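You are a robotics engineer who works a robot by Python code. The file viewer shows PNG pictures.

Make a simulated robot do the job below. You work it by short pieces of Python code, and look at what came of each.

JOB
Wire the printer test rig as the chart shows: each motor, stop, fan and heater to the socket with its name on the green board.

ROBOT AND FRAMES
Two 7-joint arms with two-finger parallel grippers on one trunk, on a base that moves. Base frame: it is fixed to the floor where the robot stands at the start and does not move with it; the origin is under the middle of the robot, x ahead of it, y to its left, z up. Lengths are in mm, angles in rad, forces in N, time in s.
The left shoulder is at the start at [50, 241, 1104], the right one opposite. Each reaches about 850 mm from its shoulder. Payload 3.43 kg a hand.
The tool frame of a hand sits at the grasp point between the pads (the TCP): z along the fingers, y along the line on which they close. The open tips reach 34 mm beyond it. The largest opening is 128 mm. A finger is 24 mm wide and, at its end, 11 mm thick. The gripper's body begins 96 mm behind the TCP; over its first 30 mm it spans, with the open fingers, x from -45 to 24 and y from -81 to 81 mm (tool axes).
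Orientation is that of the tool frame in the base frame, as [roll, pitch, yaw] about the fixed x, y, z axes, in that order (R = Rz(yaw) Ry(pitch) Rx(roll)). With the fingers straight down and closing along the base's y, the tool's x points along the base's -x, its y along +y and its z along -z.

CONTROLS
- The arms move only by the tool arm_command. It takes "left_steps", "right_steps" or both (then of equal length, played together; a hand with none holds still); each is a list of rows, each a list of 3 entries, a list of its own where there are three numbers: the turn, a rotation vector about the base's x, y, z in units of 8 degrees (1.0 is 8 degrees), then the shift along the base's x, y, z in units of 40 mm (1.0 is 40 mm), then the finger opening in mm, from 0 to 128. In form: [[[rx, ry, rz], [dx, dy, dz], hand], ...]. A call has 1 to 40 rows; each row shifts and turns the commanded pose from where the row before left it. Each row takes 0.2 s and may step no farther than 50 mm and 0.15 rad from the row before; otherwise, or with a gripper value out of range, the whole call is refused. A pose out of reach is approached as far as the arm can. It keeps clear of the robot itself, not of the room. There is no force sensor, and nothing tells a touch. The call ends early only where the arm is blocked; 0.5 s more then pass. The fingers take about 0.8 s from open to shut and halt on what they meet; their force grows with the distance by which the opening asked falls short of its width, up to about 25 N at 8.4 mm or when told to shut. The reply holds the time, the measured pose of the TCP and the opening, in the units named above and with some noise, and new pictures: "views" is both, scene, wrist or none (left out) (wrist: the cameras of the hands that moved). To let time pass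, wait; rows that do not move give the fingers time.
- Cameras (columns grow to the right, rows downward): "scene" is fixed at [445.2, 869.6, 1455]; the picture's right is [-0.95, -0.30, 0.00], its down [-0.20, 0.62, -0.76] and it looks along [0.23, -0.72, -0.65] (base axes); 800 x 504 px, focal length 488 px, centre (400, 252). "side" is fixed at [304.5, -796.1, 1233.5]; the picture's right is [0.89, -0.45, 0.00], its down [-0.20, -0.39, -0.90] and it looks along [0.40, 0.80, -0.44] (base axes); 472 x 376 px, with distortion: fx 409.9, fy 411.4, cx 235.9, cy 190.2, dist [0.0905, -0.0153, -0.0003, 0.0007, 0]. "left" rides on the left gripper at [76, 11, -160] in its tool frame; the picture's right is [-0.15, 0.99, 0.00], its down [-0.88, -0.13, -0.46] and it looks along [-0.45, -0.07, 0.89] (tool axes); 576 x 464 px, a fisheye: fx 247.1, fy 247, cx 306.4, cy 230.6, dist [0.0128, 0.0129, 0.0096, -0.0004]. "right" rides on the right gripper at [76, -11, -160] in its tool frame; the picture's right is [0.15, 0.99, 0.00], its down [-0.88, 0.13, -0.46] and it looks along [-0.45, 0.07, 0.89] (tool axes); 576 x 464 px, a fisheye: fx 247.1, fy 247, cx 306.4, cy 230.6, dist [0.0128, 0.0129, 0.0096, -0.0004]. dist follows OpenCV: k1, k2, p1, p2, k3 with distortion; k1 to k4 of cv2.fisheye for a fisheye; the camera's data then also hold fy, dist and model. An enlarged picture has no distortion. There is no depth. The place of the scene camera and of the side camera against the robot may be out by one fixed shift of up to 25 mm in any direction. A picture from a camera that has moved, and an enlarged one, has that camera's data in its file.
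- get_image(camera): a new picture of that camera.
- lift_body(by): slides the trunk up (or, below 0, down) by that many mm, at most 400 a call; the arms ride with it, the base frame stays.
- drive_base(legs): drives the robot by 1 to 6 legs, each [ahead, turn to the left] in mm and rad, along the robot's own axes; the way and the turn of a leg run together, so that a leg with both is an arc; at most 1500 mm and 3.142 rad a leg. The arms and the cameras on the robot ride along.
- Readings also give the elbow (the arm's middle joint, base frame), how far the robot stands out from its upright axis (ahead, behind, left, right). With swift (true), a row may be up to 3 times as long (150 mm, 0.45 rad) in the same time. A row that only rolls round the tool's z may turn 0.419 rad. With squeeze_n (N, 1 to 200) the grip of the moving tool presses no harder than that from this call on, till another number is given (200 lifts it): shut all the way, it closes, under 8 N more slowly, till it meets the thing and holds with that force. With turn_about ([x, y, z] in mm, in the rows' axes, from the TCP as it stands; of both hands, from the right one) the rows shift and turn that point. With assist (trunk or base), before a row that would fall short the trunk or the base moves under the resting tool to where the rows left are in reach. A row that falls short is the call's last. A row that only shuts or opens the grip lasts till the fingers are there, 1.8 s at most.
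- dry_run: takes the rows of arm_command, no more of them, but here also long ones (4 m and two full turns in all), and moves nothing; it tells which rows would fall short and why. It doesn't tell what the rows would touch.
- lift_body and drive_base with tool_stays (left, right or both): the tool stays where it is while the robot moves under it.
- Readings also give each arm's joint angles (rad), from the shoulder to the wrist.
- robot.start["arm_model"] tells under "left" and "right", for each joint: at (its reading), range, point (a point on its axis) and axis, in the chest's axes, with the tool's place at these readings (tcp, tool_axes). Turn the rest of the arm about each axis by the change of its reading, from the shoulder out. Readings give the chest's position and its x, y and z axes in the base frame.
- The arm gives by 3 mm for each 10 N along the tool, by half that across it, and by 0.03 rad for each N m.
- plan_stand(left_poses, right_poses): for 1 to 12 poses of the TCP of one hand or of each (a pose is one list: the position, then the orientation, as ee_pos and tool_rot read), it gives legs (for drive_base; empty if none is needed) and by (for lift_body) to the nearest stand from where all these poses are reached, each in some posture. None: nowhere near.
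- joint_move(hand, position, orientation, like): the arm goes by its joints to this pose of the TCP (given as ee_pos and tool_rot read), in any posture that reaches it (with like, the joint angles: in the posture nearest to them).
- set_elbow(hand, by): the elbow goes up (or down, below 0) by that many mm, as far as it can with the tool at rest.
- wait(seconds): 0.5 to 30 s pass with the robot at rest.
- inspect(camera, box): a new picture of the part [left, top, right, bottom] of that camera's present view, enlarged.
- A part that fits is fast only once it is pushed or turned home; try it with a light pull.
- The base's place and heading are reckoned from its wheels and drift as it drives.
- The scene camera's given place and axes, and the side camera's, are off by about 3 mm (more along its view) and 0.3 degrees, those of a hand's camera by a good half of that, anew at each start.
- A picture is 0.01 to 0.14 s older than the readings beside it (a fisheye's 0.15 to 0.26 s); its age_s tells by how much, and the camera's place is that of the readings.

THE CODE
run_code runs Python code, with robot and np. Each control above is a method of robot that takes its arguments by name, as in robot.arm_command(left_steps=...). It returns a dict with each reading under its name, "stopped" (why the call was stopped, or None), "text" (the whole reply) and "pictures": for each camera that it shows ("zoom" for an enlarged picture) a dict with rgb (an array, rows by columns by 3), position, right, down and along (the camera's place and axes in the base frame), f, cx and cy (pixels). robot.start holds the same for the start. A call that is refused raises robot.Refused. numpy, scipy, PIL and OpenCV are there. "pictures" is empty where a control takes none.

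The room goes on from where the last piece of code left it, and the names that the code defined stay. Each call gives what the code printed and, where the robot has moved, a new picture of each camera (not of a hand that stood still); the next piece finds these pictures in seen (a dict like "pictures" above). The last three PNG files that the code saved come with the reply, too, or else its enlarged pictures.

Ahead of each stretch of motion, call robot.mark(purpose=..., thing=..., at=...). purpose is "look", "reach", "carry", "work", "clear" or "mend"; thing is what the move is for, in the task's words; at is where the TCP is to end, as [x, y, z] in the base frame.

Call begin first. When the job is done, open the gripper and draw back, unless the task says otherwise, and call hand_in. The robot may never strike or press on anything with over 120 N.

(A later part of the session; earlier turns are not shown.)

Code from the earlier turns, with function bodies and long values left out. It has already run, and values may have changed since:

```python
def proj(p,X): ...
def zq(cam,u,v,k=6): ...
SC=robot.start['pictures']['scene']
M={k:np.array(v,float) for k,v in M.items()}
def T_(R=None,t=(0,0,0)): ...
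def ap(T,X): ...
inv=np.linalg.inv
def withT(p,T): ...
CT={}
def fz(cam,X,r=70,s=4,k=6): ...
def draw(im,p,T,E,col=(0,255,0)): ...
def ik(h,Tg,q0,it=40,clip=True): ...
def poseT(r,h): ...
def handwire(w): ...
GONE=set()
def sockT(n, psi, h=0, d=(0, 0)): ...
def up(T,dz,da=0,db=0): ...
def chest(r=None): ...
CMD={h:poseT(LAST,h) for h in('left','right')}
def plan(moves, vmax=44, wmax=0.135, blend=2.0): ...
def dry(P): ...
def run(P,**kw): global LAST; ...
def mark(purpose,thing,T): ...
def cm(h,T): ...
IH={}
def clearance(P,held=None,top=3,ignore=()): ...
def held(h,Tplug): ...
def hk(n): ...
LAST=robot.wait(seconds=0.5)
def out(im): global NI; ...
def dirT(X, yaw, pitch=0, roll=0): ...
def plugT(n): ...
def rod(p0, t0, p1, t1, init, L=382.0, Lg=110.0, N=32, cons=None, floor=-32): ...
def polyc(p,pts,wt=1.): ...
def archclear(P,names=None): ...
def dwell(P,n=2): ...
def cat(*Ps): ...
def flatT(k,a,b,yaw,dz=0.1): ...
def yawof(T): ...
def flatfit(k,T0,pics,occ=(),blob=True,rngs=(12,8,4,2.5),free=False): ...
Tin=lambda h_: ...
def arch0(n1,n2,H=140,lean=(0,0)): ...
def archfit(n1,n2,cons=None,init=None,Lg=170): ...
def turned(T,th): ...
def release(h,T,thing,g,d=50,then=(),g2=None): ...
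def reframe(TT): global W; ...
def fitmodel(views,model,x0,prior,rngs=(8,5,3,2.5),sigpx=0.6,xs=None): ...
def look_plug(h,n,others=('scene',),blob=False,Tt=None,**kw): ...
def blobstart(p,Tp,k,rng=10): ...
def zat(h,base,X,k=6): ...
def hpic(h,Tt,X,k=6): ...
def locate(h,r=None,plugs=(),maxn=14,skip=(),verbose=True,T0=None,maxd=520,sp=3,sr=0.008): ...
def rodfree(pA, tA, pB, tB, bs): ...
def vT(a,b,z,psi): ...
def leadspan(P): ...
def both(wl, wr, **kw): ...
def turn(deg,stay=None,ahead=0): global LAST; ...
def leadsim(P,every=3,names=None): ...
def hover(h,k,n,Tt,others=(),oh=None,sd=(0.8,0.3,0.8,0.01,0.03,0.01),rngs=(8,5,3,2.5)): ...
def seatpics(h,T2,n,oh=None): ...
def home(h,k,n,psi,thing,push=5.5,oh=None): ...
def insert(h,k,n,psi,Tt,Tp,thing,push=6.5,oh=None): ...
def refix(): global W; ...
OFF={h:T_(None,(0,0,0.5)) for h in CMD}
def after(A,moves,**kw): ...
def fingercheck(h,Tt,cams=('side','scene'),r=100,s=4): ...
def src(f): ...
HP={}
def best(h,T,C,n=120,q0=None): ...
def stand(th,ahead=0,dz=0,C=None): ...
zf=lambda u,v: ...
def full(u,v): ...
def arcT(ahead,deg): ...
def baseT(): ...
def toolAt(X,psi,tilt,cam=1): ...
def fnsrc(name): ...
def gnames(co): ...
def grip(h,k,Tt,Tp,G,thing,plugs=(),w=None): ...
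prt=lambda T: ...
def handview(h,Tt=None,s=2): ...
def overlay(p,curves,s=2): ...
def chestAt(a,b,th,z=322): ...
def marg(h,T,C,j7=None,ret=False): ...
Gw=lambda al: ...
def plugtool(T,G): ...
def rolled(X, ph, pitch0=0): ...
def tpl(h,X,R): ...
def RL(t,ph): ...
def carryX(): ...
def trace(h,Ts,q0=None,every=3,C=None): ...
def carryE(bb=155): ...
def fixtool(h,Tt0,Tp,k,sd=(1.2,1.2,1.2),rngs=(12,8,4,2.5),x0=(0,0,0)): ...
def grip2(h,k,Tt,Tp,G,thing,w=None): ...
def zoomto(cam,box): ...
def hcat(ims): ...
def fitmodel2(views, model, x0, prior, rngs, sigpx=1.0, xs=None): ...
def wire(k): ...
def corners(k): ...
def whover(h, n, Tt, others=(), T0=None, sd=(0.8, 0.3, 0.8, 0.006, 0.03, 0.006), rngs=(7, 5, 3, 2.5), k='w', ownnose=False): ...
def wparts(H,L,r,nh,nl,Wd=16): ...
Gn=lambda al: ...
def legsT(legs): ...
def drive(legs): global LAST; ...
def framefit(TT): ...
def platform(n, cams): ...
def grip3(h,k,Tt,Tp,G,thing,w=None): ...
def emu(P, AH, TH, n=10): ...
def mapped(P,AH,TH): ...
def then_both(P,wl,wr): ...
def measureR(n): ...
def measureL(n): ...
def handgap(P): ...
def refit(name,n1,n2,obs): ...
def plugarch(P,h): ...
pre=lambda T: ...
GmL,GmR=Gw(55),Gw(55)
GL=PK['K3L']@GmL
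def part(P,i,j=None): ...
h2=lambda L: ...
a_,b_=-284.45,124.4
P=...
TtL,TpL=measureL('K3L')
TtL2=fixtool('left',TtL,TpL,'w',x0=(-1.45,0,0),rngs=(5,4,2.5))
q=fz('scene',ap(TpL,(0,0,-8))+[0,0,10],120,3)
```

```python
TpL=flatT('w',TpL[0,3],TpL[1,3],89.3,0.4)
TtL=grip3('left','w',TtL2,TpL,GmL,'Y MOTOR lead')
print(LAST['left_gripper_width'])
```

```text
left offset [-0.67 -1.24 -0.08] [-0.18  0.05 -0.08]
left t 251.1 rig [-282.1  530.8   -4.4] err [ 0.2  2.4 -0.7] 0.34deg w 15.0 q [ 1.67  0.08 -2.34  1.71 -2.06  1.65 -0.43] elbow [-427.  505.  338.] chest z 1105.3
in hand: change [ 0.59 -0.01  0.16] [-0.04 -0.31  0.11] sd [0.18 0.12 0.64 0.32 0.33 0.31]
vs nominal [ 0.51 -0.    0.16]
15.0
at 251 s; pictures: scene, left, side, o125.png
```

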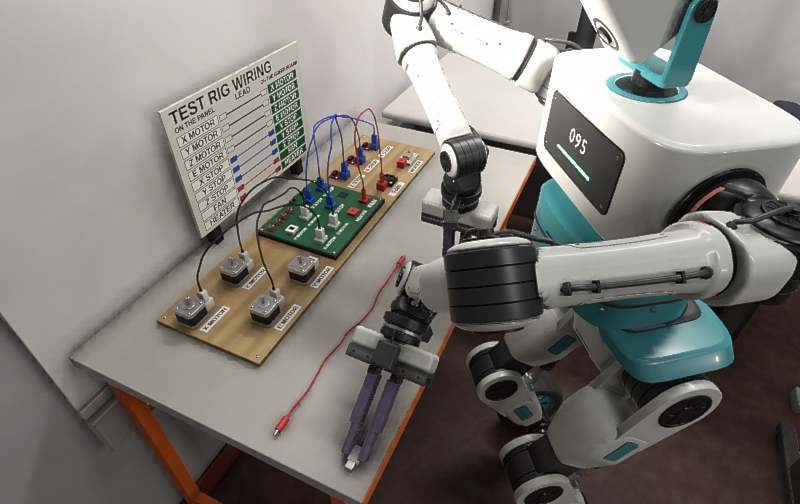

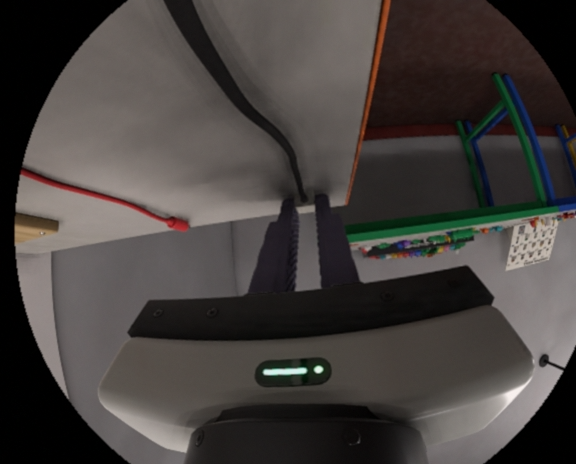

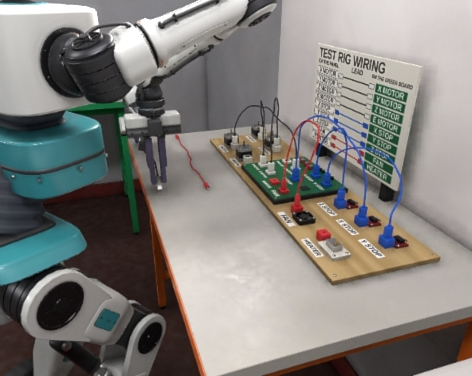

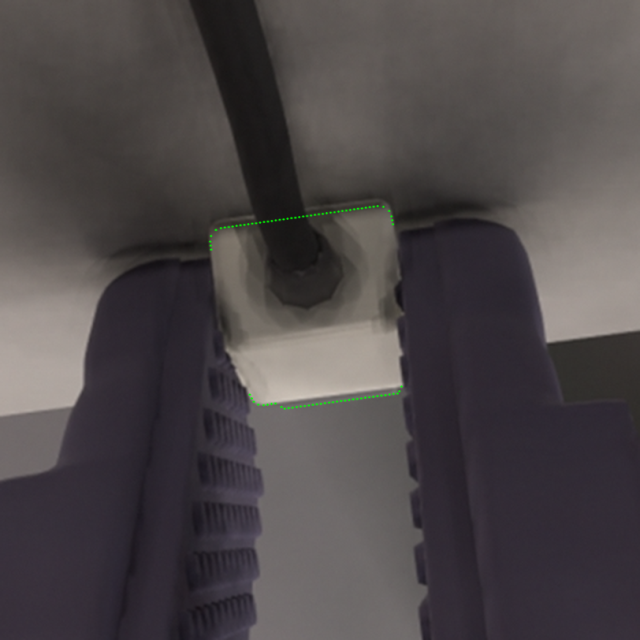

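```python
import linecache
GONE.add('K3L'); GONE.add('K3R')
OFFs=dict(OFF)
for h in CMD: OFF[h]=T_(None,(0,0,0.5))
wl=[tpl('left',X,RL(t_,ph)) for X,t_,ph in(((-275,548,2),45,-6),((-235,510,52),33,-45),((-165,470,95),32,-115),((-100,435,112),35,-180))]
wr=[held('right',dirT(X,-90,p_)) for X,p_ in(((-277,152,5),62),((-245,172,34),77),((-200,180,66),86),((-150,170,92),90))]
P=both(wl,wr); leadspan(P); archclear(P); clearance(P,{'left':'w','right':'w'}); handgap(P); dry(P)
Bn=baseT(); print(Bn[:2,3])
for AH,TH in((88,-30),(86,-34),(84,-38)):
    B2=Bn@arcT(AH,TH); print('stand',B2[:2,3],np.degrees(np.arctan2(B2[1,0],B2[0,0])))
    wl2=[held('left',vT(a,b,z,-90)) for a,b,z in((-85,410,112),(-75,385,112),(-70,360,115),(-65,330,118),(-62,310,120),(-60,305,120))]
    wr2=[held('right',vT(a,b,z,-90)) for a,b,z in((-60,135,135),(25,122,140),(108,140,125),(116,178,70),(108,174,30))]+[held('right',sockT('bYm',-90,18.5))]
    P2=then_both(P,wl2,wr2)
    PP=cat(P,emu(P,AH,TH),mapped(P2,AH,TH)); dry(PP)
leadspan(P2); leadsim(P2,2); archclear(P2); clearance(P2,{'left':'w','right':'w'}); handgap(P2); plugarch(P2,'right'); plugarch(P2,'left')
Q=trace('left',PP['left'][0],every=8); Q=trace('right',PP['right'][0],every=8)
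```

```text
span [367. 359. 350. 341. 333. 325. 317. 311. 306. 303. 301. 299. 297. 295. 292. 290. 288. 287. 285. 284. 283. 281. 279. 277. 275. 273. 271. 270.]
near arches {}
clearance {'l body': (72.3, 'table', 0), 'l cam': (40.4, 'table', 0), 'l wrist': (97.5, 'table', 0), 'l fing': (5.0, 'table', 0), 'l plug': (4.4, 'table', 0), 'r body': (161.1, 'table', 0), 'r cam': (207.7, 'table', 0), 'r wrist': (234.3, 'table', 0), 'r fing': (31.5, 'table', 0), 'r plug': (11.1, 'table', 0)}
  between hands 73
[(0, 48, 'wrist', 'cam'), (1, 49, 'wrist', 'cam'), (2, 58, 'wrist', 'cam'), (3, 68, 'wrist', 'cam'), (4, 78, 'wrist', 'cam'), (5, 86, 'wrist', 'cam'), (6, 96, 'wrist', 'cam'), (7, 106, 'wrist', 'cam'), (8, 111, 'wrist', 'cam'), (9, 112, 'wrist', 'cam'), (10, 114, 'wrist', 'cam'), (11, 113, 'wrist', 'cam'), (12, 111, 'wrist', 'cam'), (13, 111, 'wrist', 'cam'), (14, 111, 'wrist', 'cam'), (15, 113, 'wrist', 'cam'), (16, 116, 'wrist', 'cam'), (17, 113, 'wrist', 'cam'), (18, 109, 'wrist', 'cam'), (19, 105, 'wrist', 'cam'), (20, 103, 'wrist', 'cam'), (21, 102, 'wrist', 'cam'), (22, 101, 'wrist', 'cam'), (23, 95, 'wrist', 'cam'), (24, 91, 'wrist', 'cam'), (25, 88, 'wrist', 'cam'), (26, 87, 'wrist', 'cam'), (27, 86, 'wrist', 'cam')]
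rows 28 | right hand would fall short: row 4, 5, 6, 7, 8 (row 4: joint 4 at its end (1 is at the shoulder); short by 4.0 mm and 0.035 rad; another posture of the arm reaches the last pose; with assist the robot looks for a place from which the rows are in reach)
[-573.09   89.04]
stand [-491.82  120.09] 5.912937742073853
rows 50 | right hand would fall short: row 2, 3, 4, 5, 6, 7, 8, 9, 10 (row 2: joint 4 at its end (1 is at the shoulder); short by 3.0 mm and 0.035 rad; another posture of the arm reaches the last pose; with assist the robot looks for a place from which the rows are in reach)
stand [-492.92  116.51] 1.9129377420738432
rows 50 | right hand would fall short: row 2, 3, 4, 5, 6, 7, 8, 9, 10 (row 2: joint 4 at its end (1 is at the shoulder); short by 3.0 mm and 0.035 rad; another posture of the arm reaches the last pose; with assist the robot looks for a place from which the rows are in reach)
stand [-494.18  113.03] -2.0870622579261573
rows 50 | right hand would fall short: row 2, 3, 4, 5, 6, 7, 8, 9, 10 (row 2: joint 4 at its end (1 is at the shoulder); short by 3.0 mm and 0.035 rad; another posture of the arm reaches the last pose; with assist the robot looks for a place from which the rows are in reach)
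span [270. 270. 273. 276. 278. 279. 279. 270. 250. 236. 229. 226.]
[(0, 246, {'F': 224, 'Zs': 233, 'Ys': 320, 'Xs': 292, 'E': 145, 'X': 167, 'Z': 166}), (2, 258, {'F': 172, 'Zs': 174, 'Ys': 266, 'Xs': 233, 'E': 130, 'X': 129, 'Z': 111}), (4, 263, {'F': 131, 'Zs': 111, 'Ys': 207, 'Xs': 166, 'E': 112, 'X': 104, 'Z': 58}), (6, 259, {'F': 148, 'Zs': 93, 'Ys': 174, 'Xs': 123, 'E': 66, 'X': 105, 'Z': 57}), (8, 252, {'F': 192, 'Zs': 124, 'Ys': 180, 'Xs': 125, 'E': 35, 'X': 97, 'Z': 52}), (10, 238, {'F': 190, 'Zs': 122, 'Ys': 175, 'Xs': 120, 'E': 17, 'X': 77, 'Z': 32}), (11, 237, {'F': 186, 'Zs': 118, 'Ys': 174, 'Xs': 120, 'E': 11, 'X': 72, 'Z': 30})]
near arches {('r', 'E', 'fing'): (-5, 10), ('r', 'Zs', 'body'): (-5, 11), ('r', 'Zs', 'wrist'): (0, 11), ('r', 'Xs', 'body'): (18, 11)}
clearance {'l body': (178.3, 'shaft pYm', 5), 'l cam': (250.0, 'chart', 11), 'l wrist': (236.6, 'shaft pYm', 3), 'l fing': (93.8, 'shaft pYm', 11), 'l plug': (89.0, 'plug pEm', 7), 'r body': (37.2, 'chart', 8), 'r cam': (77.1, 'chart', 8), 'r wrist': (64.2, 'chart', 8), 'r fing': (19.9, 'bYm', 11), 'r plug': (5.5, 'bYm', 11)}
  between hands 72
[(0, 84, 'wrist', 'cam'), (1, 80, 'wrist', 'cam'), (2, 80, 'wrist', 'cam'), (3, 80, 'wrist', 'cam'), (4, 87, 'wrist', 'cam'), (5, 91, 'wrist', 'cam'), (6, 106, 'wrist', 'cam'), (7, 121, 'wrist', 'cam'), (8, 113, 'body', 'cam'), (9, 85, 'body', 'cam'), (10, 73, 'body', 'cam'), (11, 69, 'body', 'cam')]
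right plug to arches {'Z': (22, 5), 'E': (21, 7)}
left plug to arches {}
0 [ 1.69  0.09 -2.32  1.72 -2.05  1.65 -0.44] 0.0
8 [ 1.79  0.22 -1.94  1.64 -1.78  1.64  0.08] 0.0
16 [ 1.77  0.04 -1.82  1.35 -1.77  1.73  0.96] 0.0
24 [ 1.73 -0.21 -1.77  0.98 -1.83  1.77  1.83] 0.0
32 [ 1.76  0.29 -1.75  1.56 -1.76  1.94  2.46] 0.0
40 [ 1.78  0.75 -1.75  2.02 -1.63  2.06  2.82] 0.0
48 [ 1.76  0.39 -1.7   1.74 -1.54  2.08  2.91] 0.0
49 [ 1.76  0.38 -1.7   1.73 -1.54  2.08  2.91] 0.0
0 [ 1.99  0.46 -2.18  2.38 -1.57  1.04  0.86] 0.0
8 [ 2.12  0.96 -2.28  2.58 -1.9   0.86  0.72] 0.0
16 [ 2.2   1.18 -2.33  2.54 -1.8   0.8   0.44] 0.0
24 [ 2.28  1.36 -2.33  2.44 -1.6   0.83  0.11] 0.0
32 [ 2.12  0.86 -2.19  2.28 -1.41  0.6  -0.  ] 0.0
40 [ 1.92  0.55 -1.88  1.89 -1.05  0.8  -0.47] 0.0
48 [ 1.54  0.12 -1.8   0.86 -0.9   1.03 -1.08] 0.0
49 [ 1.54  0.14 -1.81  0.92 -0.91  1.   -1.06] 0.0
at 251 s; pictures: scene, side
```

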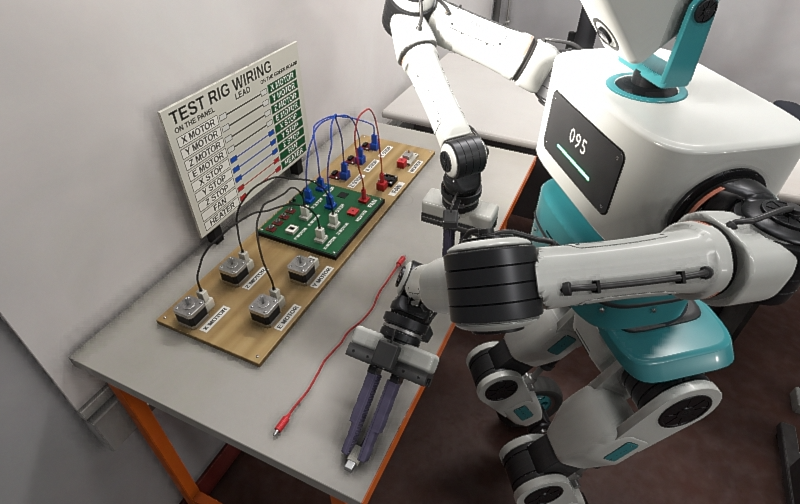

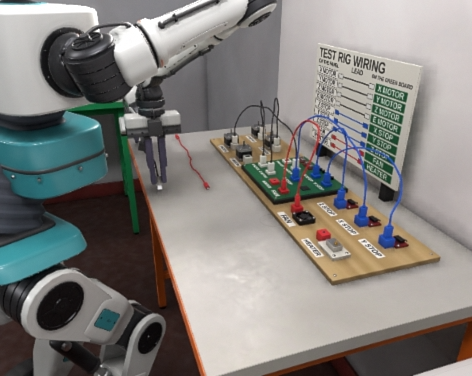

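```python
am=robot.start['arm_model']['left']
print([j['range'] for j in am['joints']] if 'joints' in am else am)
wl=[tpl('left',X,RL(t_,ph)) for X,t_,ph in(((-270,550,2),45,-6),((-225,515,52),33,-45),((-160,475,95),32,-115),((-95,440,112),35,-180))]
wr=[held('right',dirT(X,-90,p_)) for X,p_ in(((-258,158,0),60),((-205,180,26),74),((-160,190,58),85),((-120,180,88),90))]
P=both(wl,wr); leadspan(P); archclear(P); handgap(P); dry(P)
RET=held('right',vT(-150,40,150,-90))
for AH,TH in((88,-30),(86,-34)):
    B2=Bn@arcT(AH,TH); print('stand',B2[:2,3],np.degrees(np.arctan2(B2[1,0],B2[0,0])))
    wl2=[held('left',vT(a,b,z,-90)) for a,b,z in((-80,410,112),(-70,385,112),(-62,360,115),(-58,335,118),(-55,325,120),(-55,320,120))]
    wr2=[held('right',vT(a,b,z,-90)) for a,b,z in((-50,138,130),(25,122,140),(108,140,125),(116,178,70),(108,174,30))]+[held('right',sockT('bYm',-90,18.5))]
    P2=then_both(P,wl2,wr2)
    P3=then_both(P2,[wl2[-1]]*2+[held('left',vT(a,b,z,-90)) for a,b,z in((-58,262,72),(-40,242,36))]+[held('left',sockT('pYm',-90,18.5)),held('left',sockT('pYm',-90,-5))],[up(wr2[-1],140,0,-20),RET,RET,RET,RET,RET])
    PP=cat(P,emu(P,AH,TH),mapped(P2,AH,TH)); dry(PP)
    PP=cat(P,emu(P,AH,TH),mapped(P2,AH,TH),mapped(P3,AH,TH)); dry(PP)
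    Q=trace('left',PP['left'][0],every=8); Q=trace('right',PP['right'][0],every=8)
```

```text
{'at': [-0.39444, 2.27765, 0.81786, 1.98025, -0.86446, 1.56067, -2.31186], 'range': [[-1.15192, 2.96706], [-0.40143, 2.56563], [-2.56563, 2.56563], [0.03491, 2.51327], [-2.86234, 2.86234], [-2.00713, 2.00713], [-3.00197, 3.00197]], 'point': [[50.0, 176.8, 0.0], [50.0, 241.2, 0.0], [73.2, 311.9, 55.8], [144.3, 467.4, 190.8], [220.4, 406.8, 202.9], [358.2, 256.4, 200.9], [358.2, 256.4, 145.9]], 'axis': [[0.0, -1.0, 0.0], [0.9232, 0.0, -0.3844], [-0.2496, -0.7604, -0.5995], [0.4738, 0.4441, -0.7605], [-0.6754, 0.7374, 0.0098], [0.7374, 0.6754, 0.0003], [-0.0004, 0.0, 1.0]], 'slides': [False, False, False, False, False, False, False], 'tcp': [358.3, 256.4, -35.1], 'tool_axes': [[-1.0, -0.0005, -0.0004], [-0.0005, 1.0, 0.0], [0.0004, 0.0, -1.0]]}
span [366. 356. 345. 336. 328. 320. 312. 306. 301. 298. 295. 292. 290. 287. 285. 282. 280. 278. 276. 275. 274. 272. 271. 269. 267. 265. 263. 262.]
near arches {}
[(0, 46, 'wrist', 'cam'), (1, 41, 'wrist', 'cam'), (2, 47, 'wrist', 'cam'), (3, 57, 'wrist', 'cam'), (4, 67, 'wrist', 'cam'), (5, 76, 'wrist', 'cam'), (6, 86, 'wrist', 'cam'), (7, 95, 'wrist', 'cam'), (8, 101, 'wrist', 'cam'), (9, 102, 'wrist', 'cam'), (10, 105, 'wrist', 'cam'), (11, 105, 'wrist', 'cam'), (12, 104, 'wrist', 'cam'), (13, 104, 'wrist', 'cam'), (14, 105, 'wrist', 'cam'), (15, 106, 'wrist', 'cam'), (16, 109, 'wrist', 'cam'), (17, 109, 'wrist', 'cam'), (18, 106, 'wrist', 'cam'), (19, 102, 'wrist', 'cam'), (20, 99, 'wrist', 'cam'), (21, 96, 'wrist', 'cam'), (22, 95, 'wrist', 'cam'), (23, 93, 'wrist', 'cam'), (24, 88, 'wrist', 'cam'), (25, 84, 'wrist', 'cam'), (26, 82, 'wrist', 'cam'), (27, 81, 'wrist', 'cam')]
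rows 28 | every row is in reach
stand [-491.82  120.09] 5.912937742073853
rows 50 | every row is in reach
rows 67 | every row is in reach
0 [ 1.69  0.09 -2.32  1.72 -2.05  1.65 -0.44] 0.0
8 [ 1.79  0.2  -1.94  1.59 -1.79  1.63  0.05] 0.0
16 [ 1.77  0.03 -1.82  1.32 -1.77  1.72  0.93] 0.0
24 [ 1.73 -0.21 -1.78  0.94 -1.84  1.76  1.8 ] 0.0
32 [ 1.75  0.19 -1.75  1.46 -1.78  1.92  2.4 ] 0.0
40 [ 1.77  0.53 -1.73  1.86 -1.65  2.03  2.74] 0.0
48 [ 1.75  0.22 -1.7   1.59 -1.6   2.06  2.78] 0.0
56 [ 1.75  0.21 -1.7   1.58 -1.6   2.06  2.78] 0.0
64 [ 1.57 -0.1  -1.81  1.18 -1.72  1.91  2.72] 0.0
66 [ 1.51 -0.15 -1.84  1.05 -1.76  1.85  2.66] 0.0
0 [ 1.98  0.46 -2.18  2.37 -1.57  1.04  0.84] 0.0
8 [ 2.1   0.95 -2.28  2.43 -1.75  0.86  0.53] 0.0
16 [ 2.15  1.15 -2.3   2.39 -1.69  0.79  0.28] 0.0
24 [ 2.2   1.31 -2.29  2.32 -1.53  0.8   0.01] 0.0
32 [ 2.1   0.95 -2.19  2.23 -1.4   0.64 -0.06] 0.0
40 [ 1.97  0.73 -1.96  1.98 -1.09  0.79 -0.43] 0.0
48 [ 1.6   0.4  -1.87  1.16 -0.91  0.91 -0.97] 0.0
56 [ 1.95  0.75 -1.88  1.71 -0.93  0.99 -0.69] 0.0
64 [ 2.14  1.23 -1.96  2.35 -1.07  0.99 -0.46] 0.0
66 [ 2.14  1.23 -1.96  2.35 -1.07  0.99 -0.46] 0.0
stand [-492.92  116.51] 1.9129377420738432
rows 50 | every row is in reach
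rows 67 | every row is in reach
0 [ 1.69  0.09 -2.32  1.72 -2.05  1.65 -0.44] 0.0
8 [ 1.79  0.2  -1.94  1.59 -1.79  1.63  0.05] 0.0
16 [ 1.77  0.03 -1.82  1.32 -1.77  1.72  0.93] 0.0
24 [ 1.73 -0.21 -1.78  0.94 -1.84  1.76  1.8 ] 0.0
32 [ 1.76  0.24 -1.75  1.5  -1.77  1.93  2.42] 0.0
40 [ 1.77  0.64 -1.74  1.93 -1.64  2.04  2.77] 0.0
48 [ 1.76  0.32 -1.7   1.67 -1.58  2.06  2.83] 0.0
56 [ 1.75  0.32 -1.7   1.66 -1.58  2.06  2.83] 0.0
64 [ 1.57  0.01 -1.81  1.28 -1.71  1.92  2.78] 0.0
66 [ 1.52 -0.03 -1.84  1.17 -1.75  1.86  2.73] 0.0
0 [ 1.98  0.46 -2.18  2.37 -1.57  1.04  0.84] 0.0
8 [ 2.1   0.95 -2.28  2.43 -1.75  0.86  0.53] 0.0
16 [ 2.15  1.15 -2.3   2.39 -1.69  0.79  0.28] 0.0
24 [ 2.2   1.31 -2.29  2.32 -1.53  0.8   0.01] 0.0
32 [ 2.07  0.89 -2.16  2.2  -1.37  0.63 -0.09] 0.0
40 [ 1.93  0.63 -1.91  1.89 -1.06  0.8  -0.47] 0.0
48 [ 1.57  0.27 -1.83  1.03 -0.91  0.96 -1.01] 0.0
56 [ 1.9   0.64 -1.83  1.62 -0.92  1.01 -0.72] 0.0
64 [ 2.08  1.1  -1.91  2.29 -1.05  0.96 -0.49] 0.0
66 [ 2.08  1.1  -1.91  2.29 -1.05  0.96 -0.49] 0.0
at 251 s; pictures: scene, side
```

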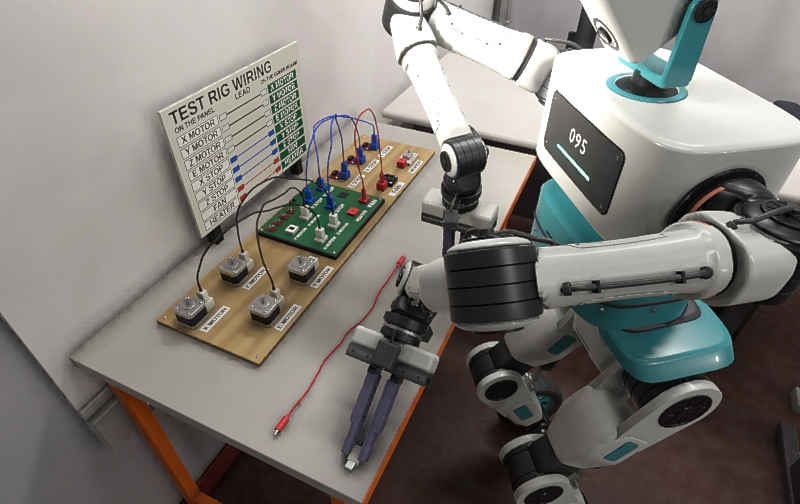

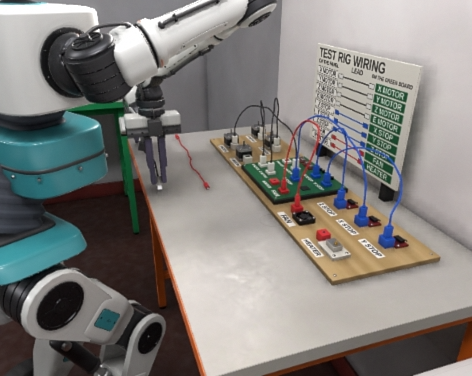

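```python
AH,TH=88,-30
mark('carry','black lead to the Y MOTOR sockets',held('right',sockT('bYm',-90,18.5)))
run(P)
r=turn(TH,stay='both',ahead=AH); print(r['stopped'])
TT={h:locate(h,sp=8,sr=0.02) for h in CMD}; Wn=framefit(TT); out(np.zeros((8,8,3),np.uint8))
```

```text
left t 257.0 rig [-94.8 417.4 148.3] err [ 0.3  1.  -0.3] 0.30deg w 15.0 q [ 1.71 -0.29 -1.76  0.81 -1.87  1.76  1.99] elbow [-371.  396.  360.] chest z 1105.4
right t 257.0 rig [-120.   155.7  123.2] err [-0.1 -0.8 -1.2] 0.15deg w 15.0 q [ 2.03  1.37 -2.08  2.3  -1.51  0.86 -0.05] elbow [-151. -276.  345.] chest z 1105.4
left t 261.9 rig [-93.7 417.5 148.2] err [0. 0. 0.] 0.00deg w 15.0 q [ 1.8   0.61 -1.76  1.93 -1.65  2.01  2.72] elbow [-220.  551.  374.] chest z 1102.5
right t 261.9 rig [-120.4  155.5  123. ] err [0. 0. 0.] 0.00deg w 15.0 q [ 1.92  0.67 -1.96  2.16 -1.38  0.67 -0.07] elbow [-154. -269.  401.] chest z 1102.5
heading in rig 6.0 [-489.36  119.66  318.5 ]
None
left located by Lm440(0) 
  sd [4.94 4.27 7.4 ]  tool-vs-reading [0.01 0.34 0.05] [ 0.02 -0.    0.02]
right located by pYm(0) bYm(0) LbXm(0) Lm260(0) LbEm(0) LbYm(0) Lm380(0) Lm320(0) Lm440(0) 
  sd [0.26 0.22 0.4 ]  tool-vs-reading [0.36 0.77 0.8 ] [-0.03 -0.02 -0.17]
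frame change [ 0.1  -0.45] 0.05649454072321583 res [ 0.3  0.2 -0.5 -0.3 -0.2  0.7]
at 262 s; pictures: scene, right, left, side, o126.png
```

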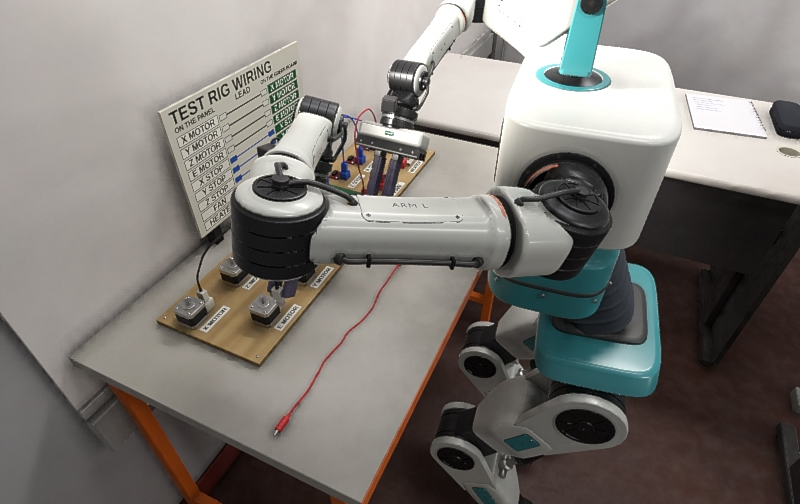

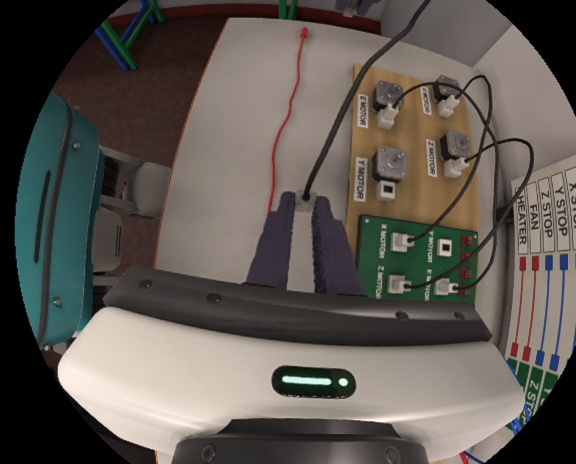

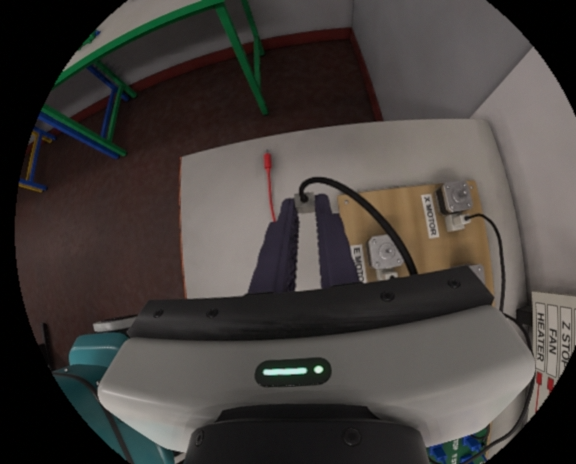

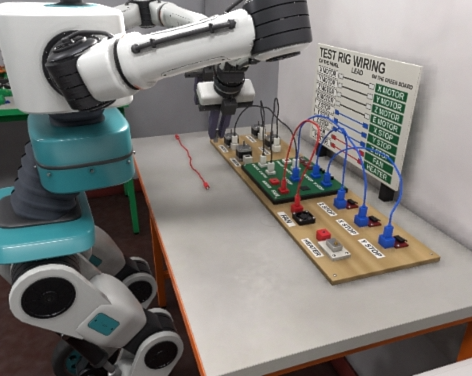

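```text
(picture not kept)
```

```python
W=Wn
pR=handview('right',TT['right']); pL=handview('left',inv(W)@poseT(LAST,'left'))
zs=withT(zq('side',255,105,4),CT['side'])
A_=inv(W)@poseT(LAST,'left')@IH['left']; B_=TT['right']@IH['right']
c1=polyc(pR,[(320,160),(335,125),(352,92),(372,62),(400,35),(428,3)],1.); c2=polyc(pL,[(318,181),(345,190),(372,211),(398,242),(415,272)],1.)
a0,b0=ap(A_,(0,0,-30.5)),ap(B_,(0,0,-30.5)); t_=np.linspace(0,np.pi,15)[:,None]
Yc=rod(a0,-A_[:3,2],b0,-B_[:3,2],a0+(b0-a0)*(1-np.cos(t_))/2+np.sin(t_)*[70,0,60],Lg=170,cons=lambda X:np.r_[c1(X),c2(X)])
print(np.round(Yc[::2]))
out(np.hstack([overlay(pL,[Yc],1.7),overlay(pR,[Yc],1.7)])); out(overlay(zs,[Yc],2))
```

```text
[[ -93.  441.  142.]
 [ -89.  442.  166.]
 [ -80.  438.  187.]
 [ -68.  425.  204.]
 [ -56.  408.  215.]
 [ -46.  387.  221.]
 [ -42.  363.  222.]
 [ -46.  340.  220.]
 [ -53.  317.  215.]
 [ -63.  297.  209.]
 [ -75.  277.  203.]
 [ -88.  258.  195.]
 [ -99.  240.  186.]
 [-108.  220.  174.]
 [-114.  203.  159.]
 [-118.  188.  141.]
 [-120.  180.  118.]]
at 262 s; pictures: o127.png, o128.png
```

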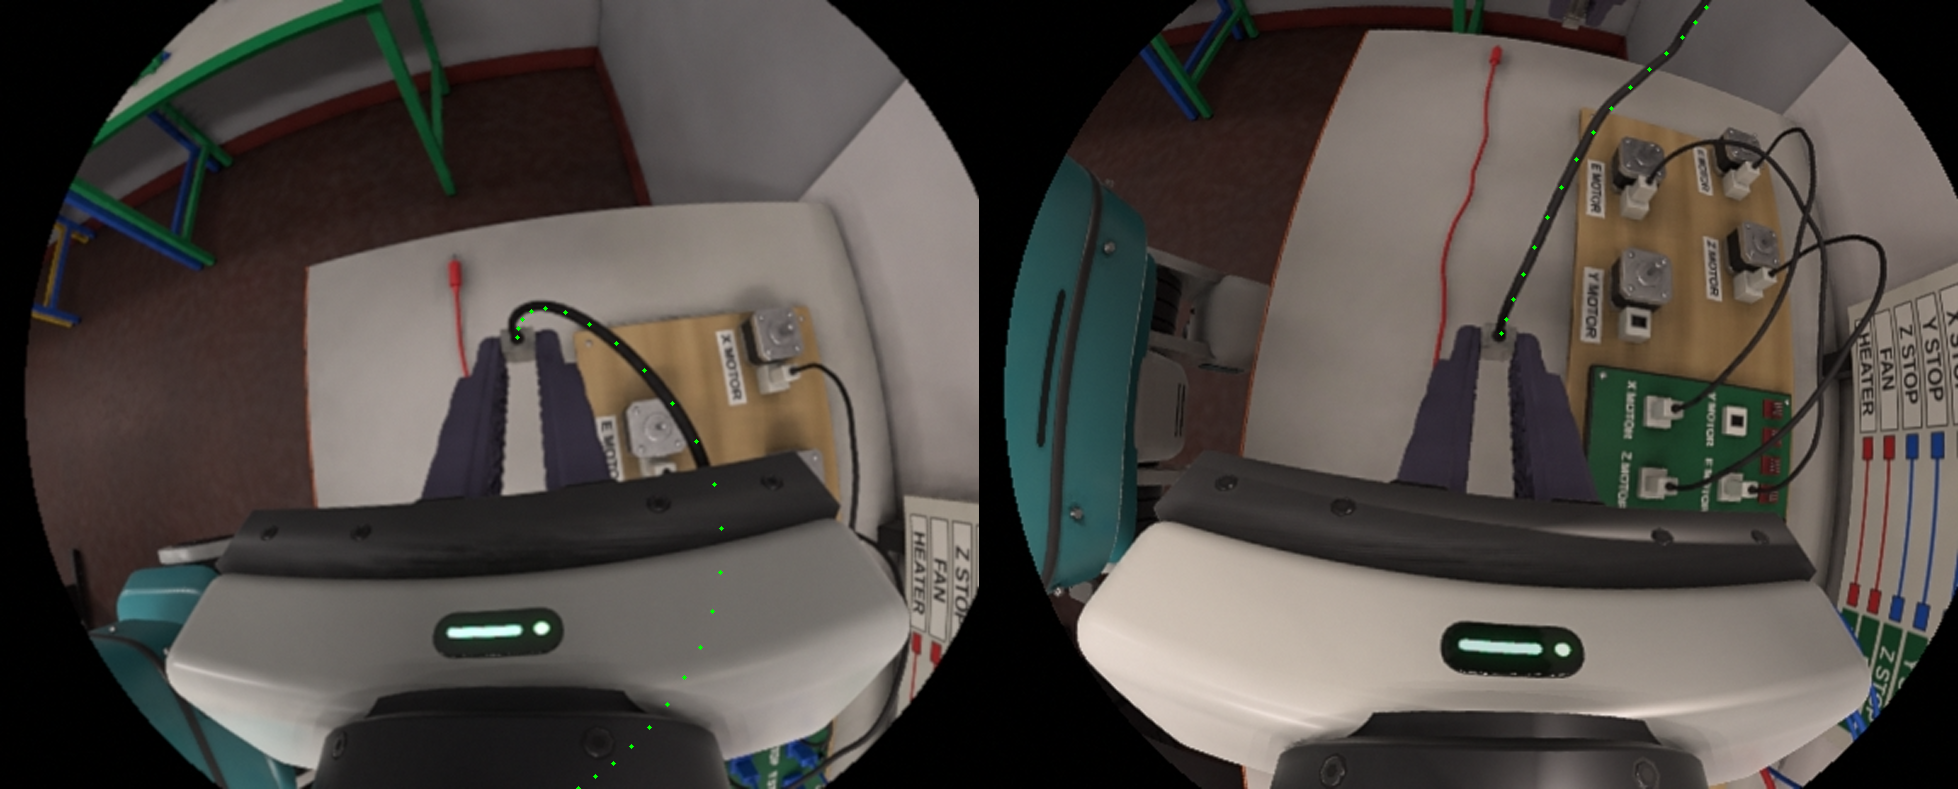

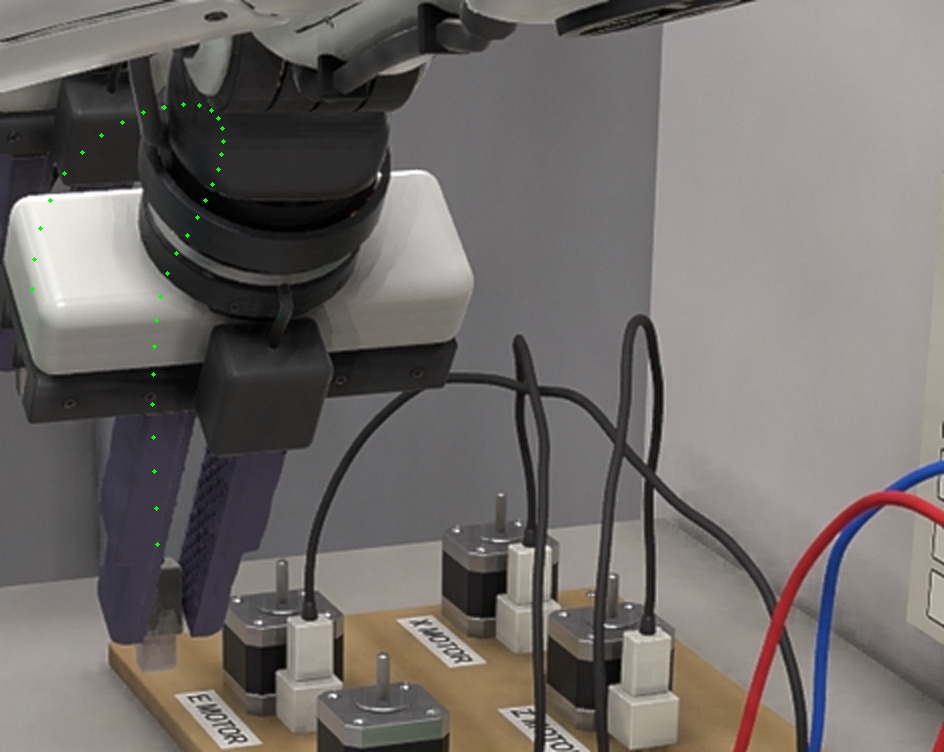

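```python
for h in CMD: OFF[h]=T_(None,(0,0.3,0.5))
wl2=[held('left',vT(a,b,z,-90)) for a,b,z in((-82,410,114),(-72,385,116),(-64,360,118),(-60,338,120),(-58,328,120),(-58,325,120))]
wr2=[held('right',vT(a,b,z,-90)) for a,b,z in((-50,140,130),(25,120,142),(112,138,130),(120,176,74),(110,175,32))]+[held('right',sockT('bYm',-90,18.5))]
P=dwell(both(wl2,wr2,vmax=34)); leadspan(P); clearance(P,{'left':'w','right':'w'}); plugarch(P,'right'); dry(P)
for i in range(len(P['right'][0])):
    print(i,np.round((inv(W)@P['right'][0][i]@IH['right'])[:3,3]),end=' '); archclear({'right':([P['right'][0][i]],[15])})
print(CT['scene'][:3,3],CT['side'][:3,3])
Q=trace('left',P['left'][0],every=0); qq,err,Pj=ik('left',inv(chest())@P['left'][0][-1],Q[-1],it=5,clip=False); J=ap(inv(W)@chest(),Pj[0]); print(np.round(J))
ps0=withT(SC,CT['scene']); print(np.round(proj(ps0,J)), proj(ps0,M['bYm']), np.round(proj(ps0,ap(wl2[-1],np.array([(0,0,30),(0,0,0),(0,-75,-110),(0,75,-110),(76,0,-160)])))))
```

```text
span [264. 265. 268. 272. 276. 280. 280. 280. 275. 261. 248. 242. 239. 237. 237. 237.]
clearance {'l body': (181.8, 'shaft pYm', 5), 'l cam': (248.0, 'chart', 15), 'l wrist': (234.8, 'chart', 13), 'l fing': (96.2, 'shaft pEm', 5), 'l plug': (88.1, 'plug pEm', 9), 'r body': (33.1, 'chart', 10), 'r cam': (73.0, 'chart', 10), 'r wrist': (60.1, 'chart', 10), 'r fing': (19.9, 'bYm', 13), 'r plug': (5.5, 'bYm', 15)}
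  between hands 89
right plug to arches {'Z': (21, 5), 'E': (28, 8)}
rows 16 | every row is in reach
0 [-114.  176.   91.] near arches {}
1 [-96. 166. 102.] near arches {}
2 [-71. 152. 118.] near arches {}
3 [-43. 140. 130.] near arches {}
4 [-13. 130. 137.] near arches {}
5 [ 19. 124. 140.] near arches {}
6 [ 51. 126. 139.] near arches {}
7 [ 83. 132. 134.] near arches {}
8 [107. 143. 123.] near arches {}
9 [116. 159. 100.] near arches {('r', 'E', 'fing'): (12, 0)}
10 [117. 172.  72.] near arches {('r', 'E', 'fing'): (9, 0)}
11 [109. 175.  42.] near arches {('r', 'Zs', 'body'): (14, 0), ('r', 'Zs', 'wrist'): (24, 0), ('r', 'E', 'fing'): (-1, 0)}
12 [ 96. 172.  24.] near arches {('r', 'Zs', 'body'): (-2, 0), ('r', 'Zs', 'wrist'): (5, 0), ('r', 'Xs', 'body'): (22, 0), ('r', 'E', 'fing'): (-3, 0)}
13 [ 90. 170.  19.] near arches {('r', 'Zs', 'body'): (-5, 0), ('r', 'Zs', 'wrist'): (0, 0), ('r', 'Xs', 'body'): (18, 0), ('r', 'E', 'fing'): (3, 0)}
14 [ 90. 170.  19.] near arches {('r', 'Zs', 'body'): (-5, 0), ('r', 'Zs', 'wrist'): (0, 0), ('r', 'Xs', 'body'): (18, 0), ('r', 'E', 'fing'): (3, 0)}
15 [ 90. 170.  19.] near arches {('r', 'Zs', 'body'): (-5, 0), ('r', 'Zs', 'wrist'): (0, 0), ('r', 'Xs', 'body'): (18, 0), ('r', 'E', 'fing'): (3, 0)}
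[-485.01  842.49  663.26] [-410.04 -826.58  447.71]
[[-457.  302.  318.]
 [-464.  366.  318.]
 [-378.  395.  337.]
 [-170.  445.  377.]
 [-121.  360.  372.]
 [ -58.  168.  351.]
 [ -58.  199.  306.]]
[[563. 199.]
 [558. 229.]
 [480. 211.]
 [296. 161.]
 [302. 127.]
 [337.  82.]
 [330. 116.]] [[291.75 228.24]] [[303. 238.]
 [307. 221.]
 [360. 168.]
 [284. 149.]
 [303. 120.]]
at 262 s; pictures: scene, side
```

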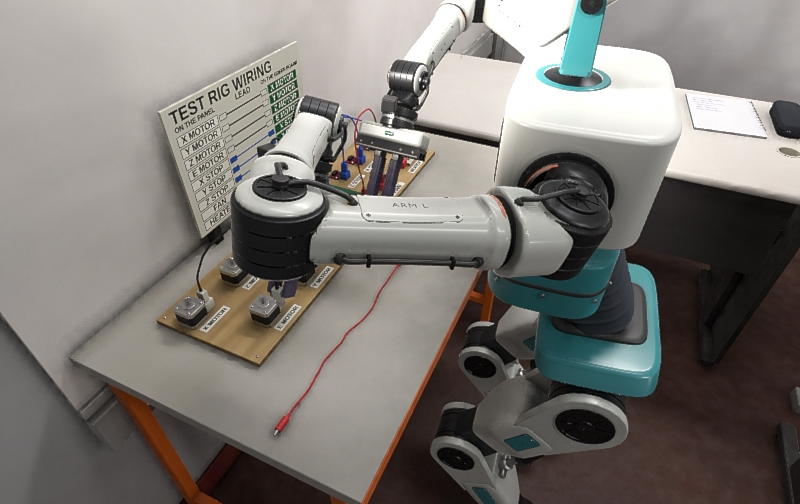

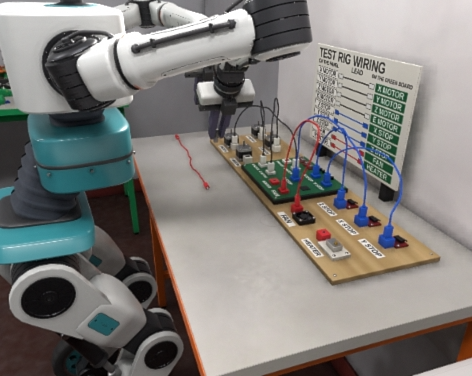

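```python
wl2=[held('left',vT(a,b,z,-90)) for a,b,z in((-85,412,114),(-78,385,116),(-76,345,120),(-80,315,122),(-82,302,122),(-82,298,122))]
P=dwell(both(wl2,wr2,vmax=34)); leadspan(P); handgap(P); t=dry(P)
Q=trace('left',P['left'][0],every=4); qq,err,Pj=ik('left',inv(chest())@P['left'][0][-1],Q[-1],it=5,clip=False); J=ap(inv(W)@chest(),Pj[0])
print(np.round(proj(ps0,J))[3:], proj(ps0,M['bYm']), np.round(proj(ps0,ap(wl2[-1],np.array([(0,0,30),(0,0,0),(0,-75,-110),(0,75,-110),(76,0,-160)])))))
```

```text
span [265. 266. 269. 274. 278. 281. 280. 277. 272. 259. 249. 244. 241. 238. 238. 238.]
[(0, 84, 'wrist', 'cam'), (1, 81, 'wrist', 'cam'), (2, 79, 'wrist', 'cam'), (3, 80, 'wrist', 'cam'), (4, 87, 'wrist', 'cam'), (5, 90, 'wrist', 'cam'), (6, 97, 'wrist', 'cam'), (7, 112, 'wrist', 'cam'), (8, 129, 'wrist', 'cam'), (9, 118, 'body', 'body'), (10, 108, 'body', 'cam'), (11, 96, 'body', 'cam'), (12, 88, 'body', 'cam'), (13, 84, 'body', 'cam'), (14, 84, 'body', 'cam'), (15, 84, 'body', 'cam')]
rows 16 | every row is in reach
0 [ 1.8   0.6  -1.76  1.92 -1.65  2.01  2.72] 0.0
4 [ 1.79  0.47 -1.74  1.83 -1.61  2.02  2.77] 0.0
8 [ 1.78  0.3  -1.71  1.72 -1.56  2.05  2.83] 0.0
12 [ 1.77  0.17 -1.69  1.65 -1.52  2.06  2.9 ] 0.0
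15 [ 1.77  0.17 -1.69  1.64 -1.52  2.06  2.9 ] 0.0
[[301. 153.]
 [314. 120.]
 [358.  78.]
 [350. 111.]] [[291.75 228.24]] [[323. 232.]
 [327. 216.]
 [380. 162.]
 [304. 144.]
 [326. 114.]]
at 262 s; pictures: scene, side
```

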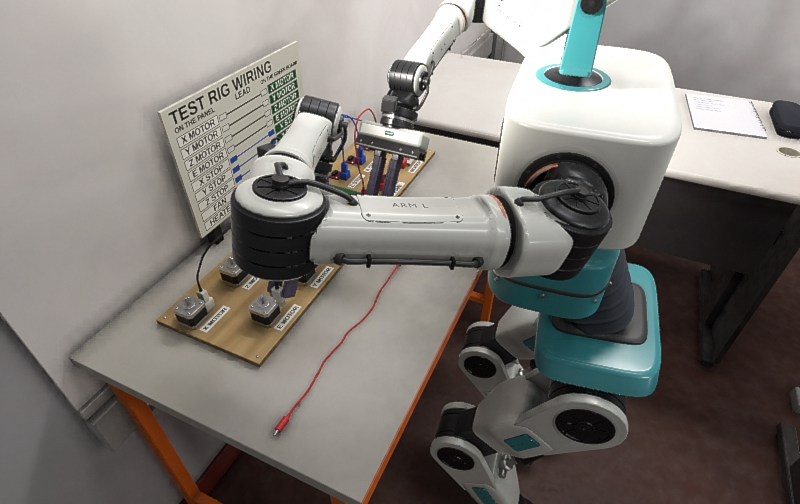

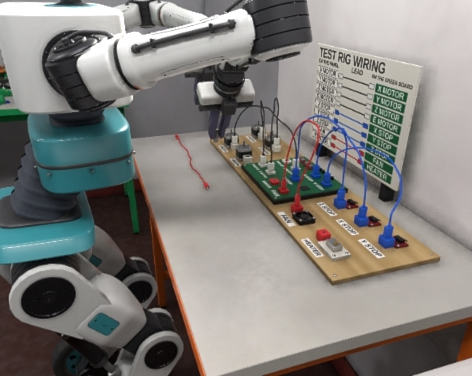

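```python
wl2=[tpl('left',X,RL(t_,-180)) for X,t_ in(((-85,412,114),33),((-78,382,116),31),((-76,340,120),29),((-80,308,122),27),((-82,294,122),27),((-82,290,122),27))]
P=dwell(both(wl2,wr2,vmax=34)); leadspan(P); handgap(P); assert 'every row' in dry(P)
mark('carry','black lead to the Y MOTOR sockets',held('right',sockT('bYm',-90,18.5)))
run(P)
TT={'right':locate('right'),'left':locate('left',sr=0.003)}
HP['right']=whover('right','bYm',TT['right'],[('side','sides'),('scene',True)],T0=IH['right']@T_(None,(-0.5,0,0.4)),sd=(0.8,0.3,0.8,0.006,0.02,0.006),rngs=(6,4,3,2.5))
```

```text
span [265. 266. 270. 274. 278. 280. 278. 276. 271. 258. 247. 242. 238. 236. 236. 236.]
[(0, 84, 'wrist', 'cam'), (1, 84, 'wrist', 'cam'), (2, 85, 'wrist', 'cam'), (3, 88, 'wrist', 'cam'), (4, 97, 'wrist', 'cam'), (5, 104, 'wrist', 'cam'), (6, 110, 'wrist', 'cam'), (7, 124, 'wrist', 'cam'), (8, 139, 'wrist', 'cam'), (9, 130, 'body', 'cam'), (10, 113, 'body', 'cam'), (11, 104, 'body', 'cam'), (12, 97, 'body', 'cam'), (13, 94, 'body', 'cam'), (14, 94, 'body', 'cam'), (15, 94, 'body', 'cam')]
rows 16 | every row is in reach
left t 265.4 rig [-83.1 271.3 161.4] err [-1.2 -0.5 -0.1] 0.29deg w 15.0 q [ 2.05  0.18 -1.95  1.7  -1.27  1.71  2.84] elbow [-192.  429.  454.] chest z 1103.0
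right t 265.4 rig [ 90.6 146.2  54.4] err [ 0.5 -0.8 -0.5] 0.24deg w 15.0 q [ 1.56  0.44 -1.8   1.21 -1.01  0.92 -0.92] elbow [-116. -198.  312.] chest z 1103.0
right located by Lm380(0) Lm440(0) 
  sd [1.75 0.78 1.81]  tool-vs-reading [0.31 1.28 0.43] [ 0.09 -0.   -0.04]
left located by pYm(0) Lm320(1) Lm440(0) 
  sd [0.44 0.53 0.8 ]  tool-vs-reading [ 0.51  1.24 -0.2 ] [0.01 0.06 0.21]
in hand: change [ 0.21  0.09 -0.08] [-0.15  1.33  0.02] sd [0.06 0.08 0.17 0.28 0.34 0.29]
nose - socket [0.96 0.52 5.59] axis [ 0.04 -1.35] psi -90.2
at 265 s; pictures: scene, right, left, side, o129.png
```

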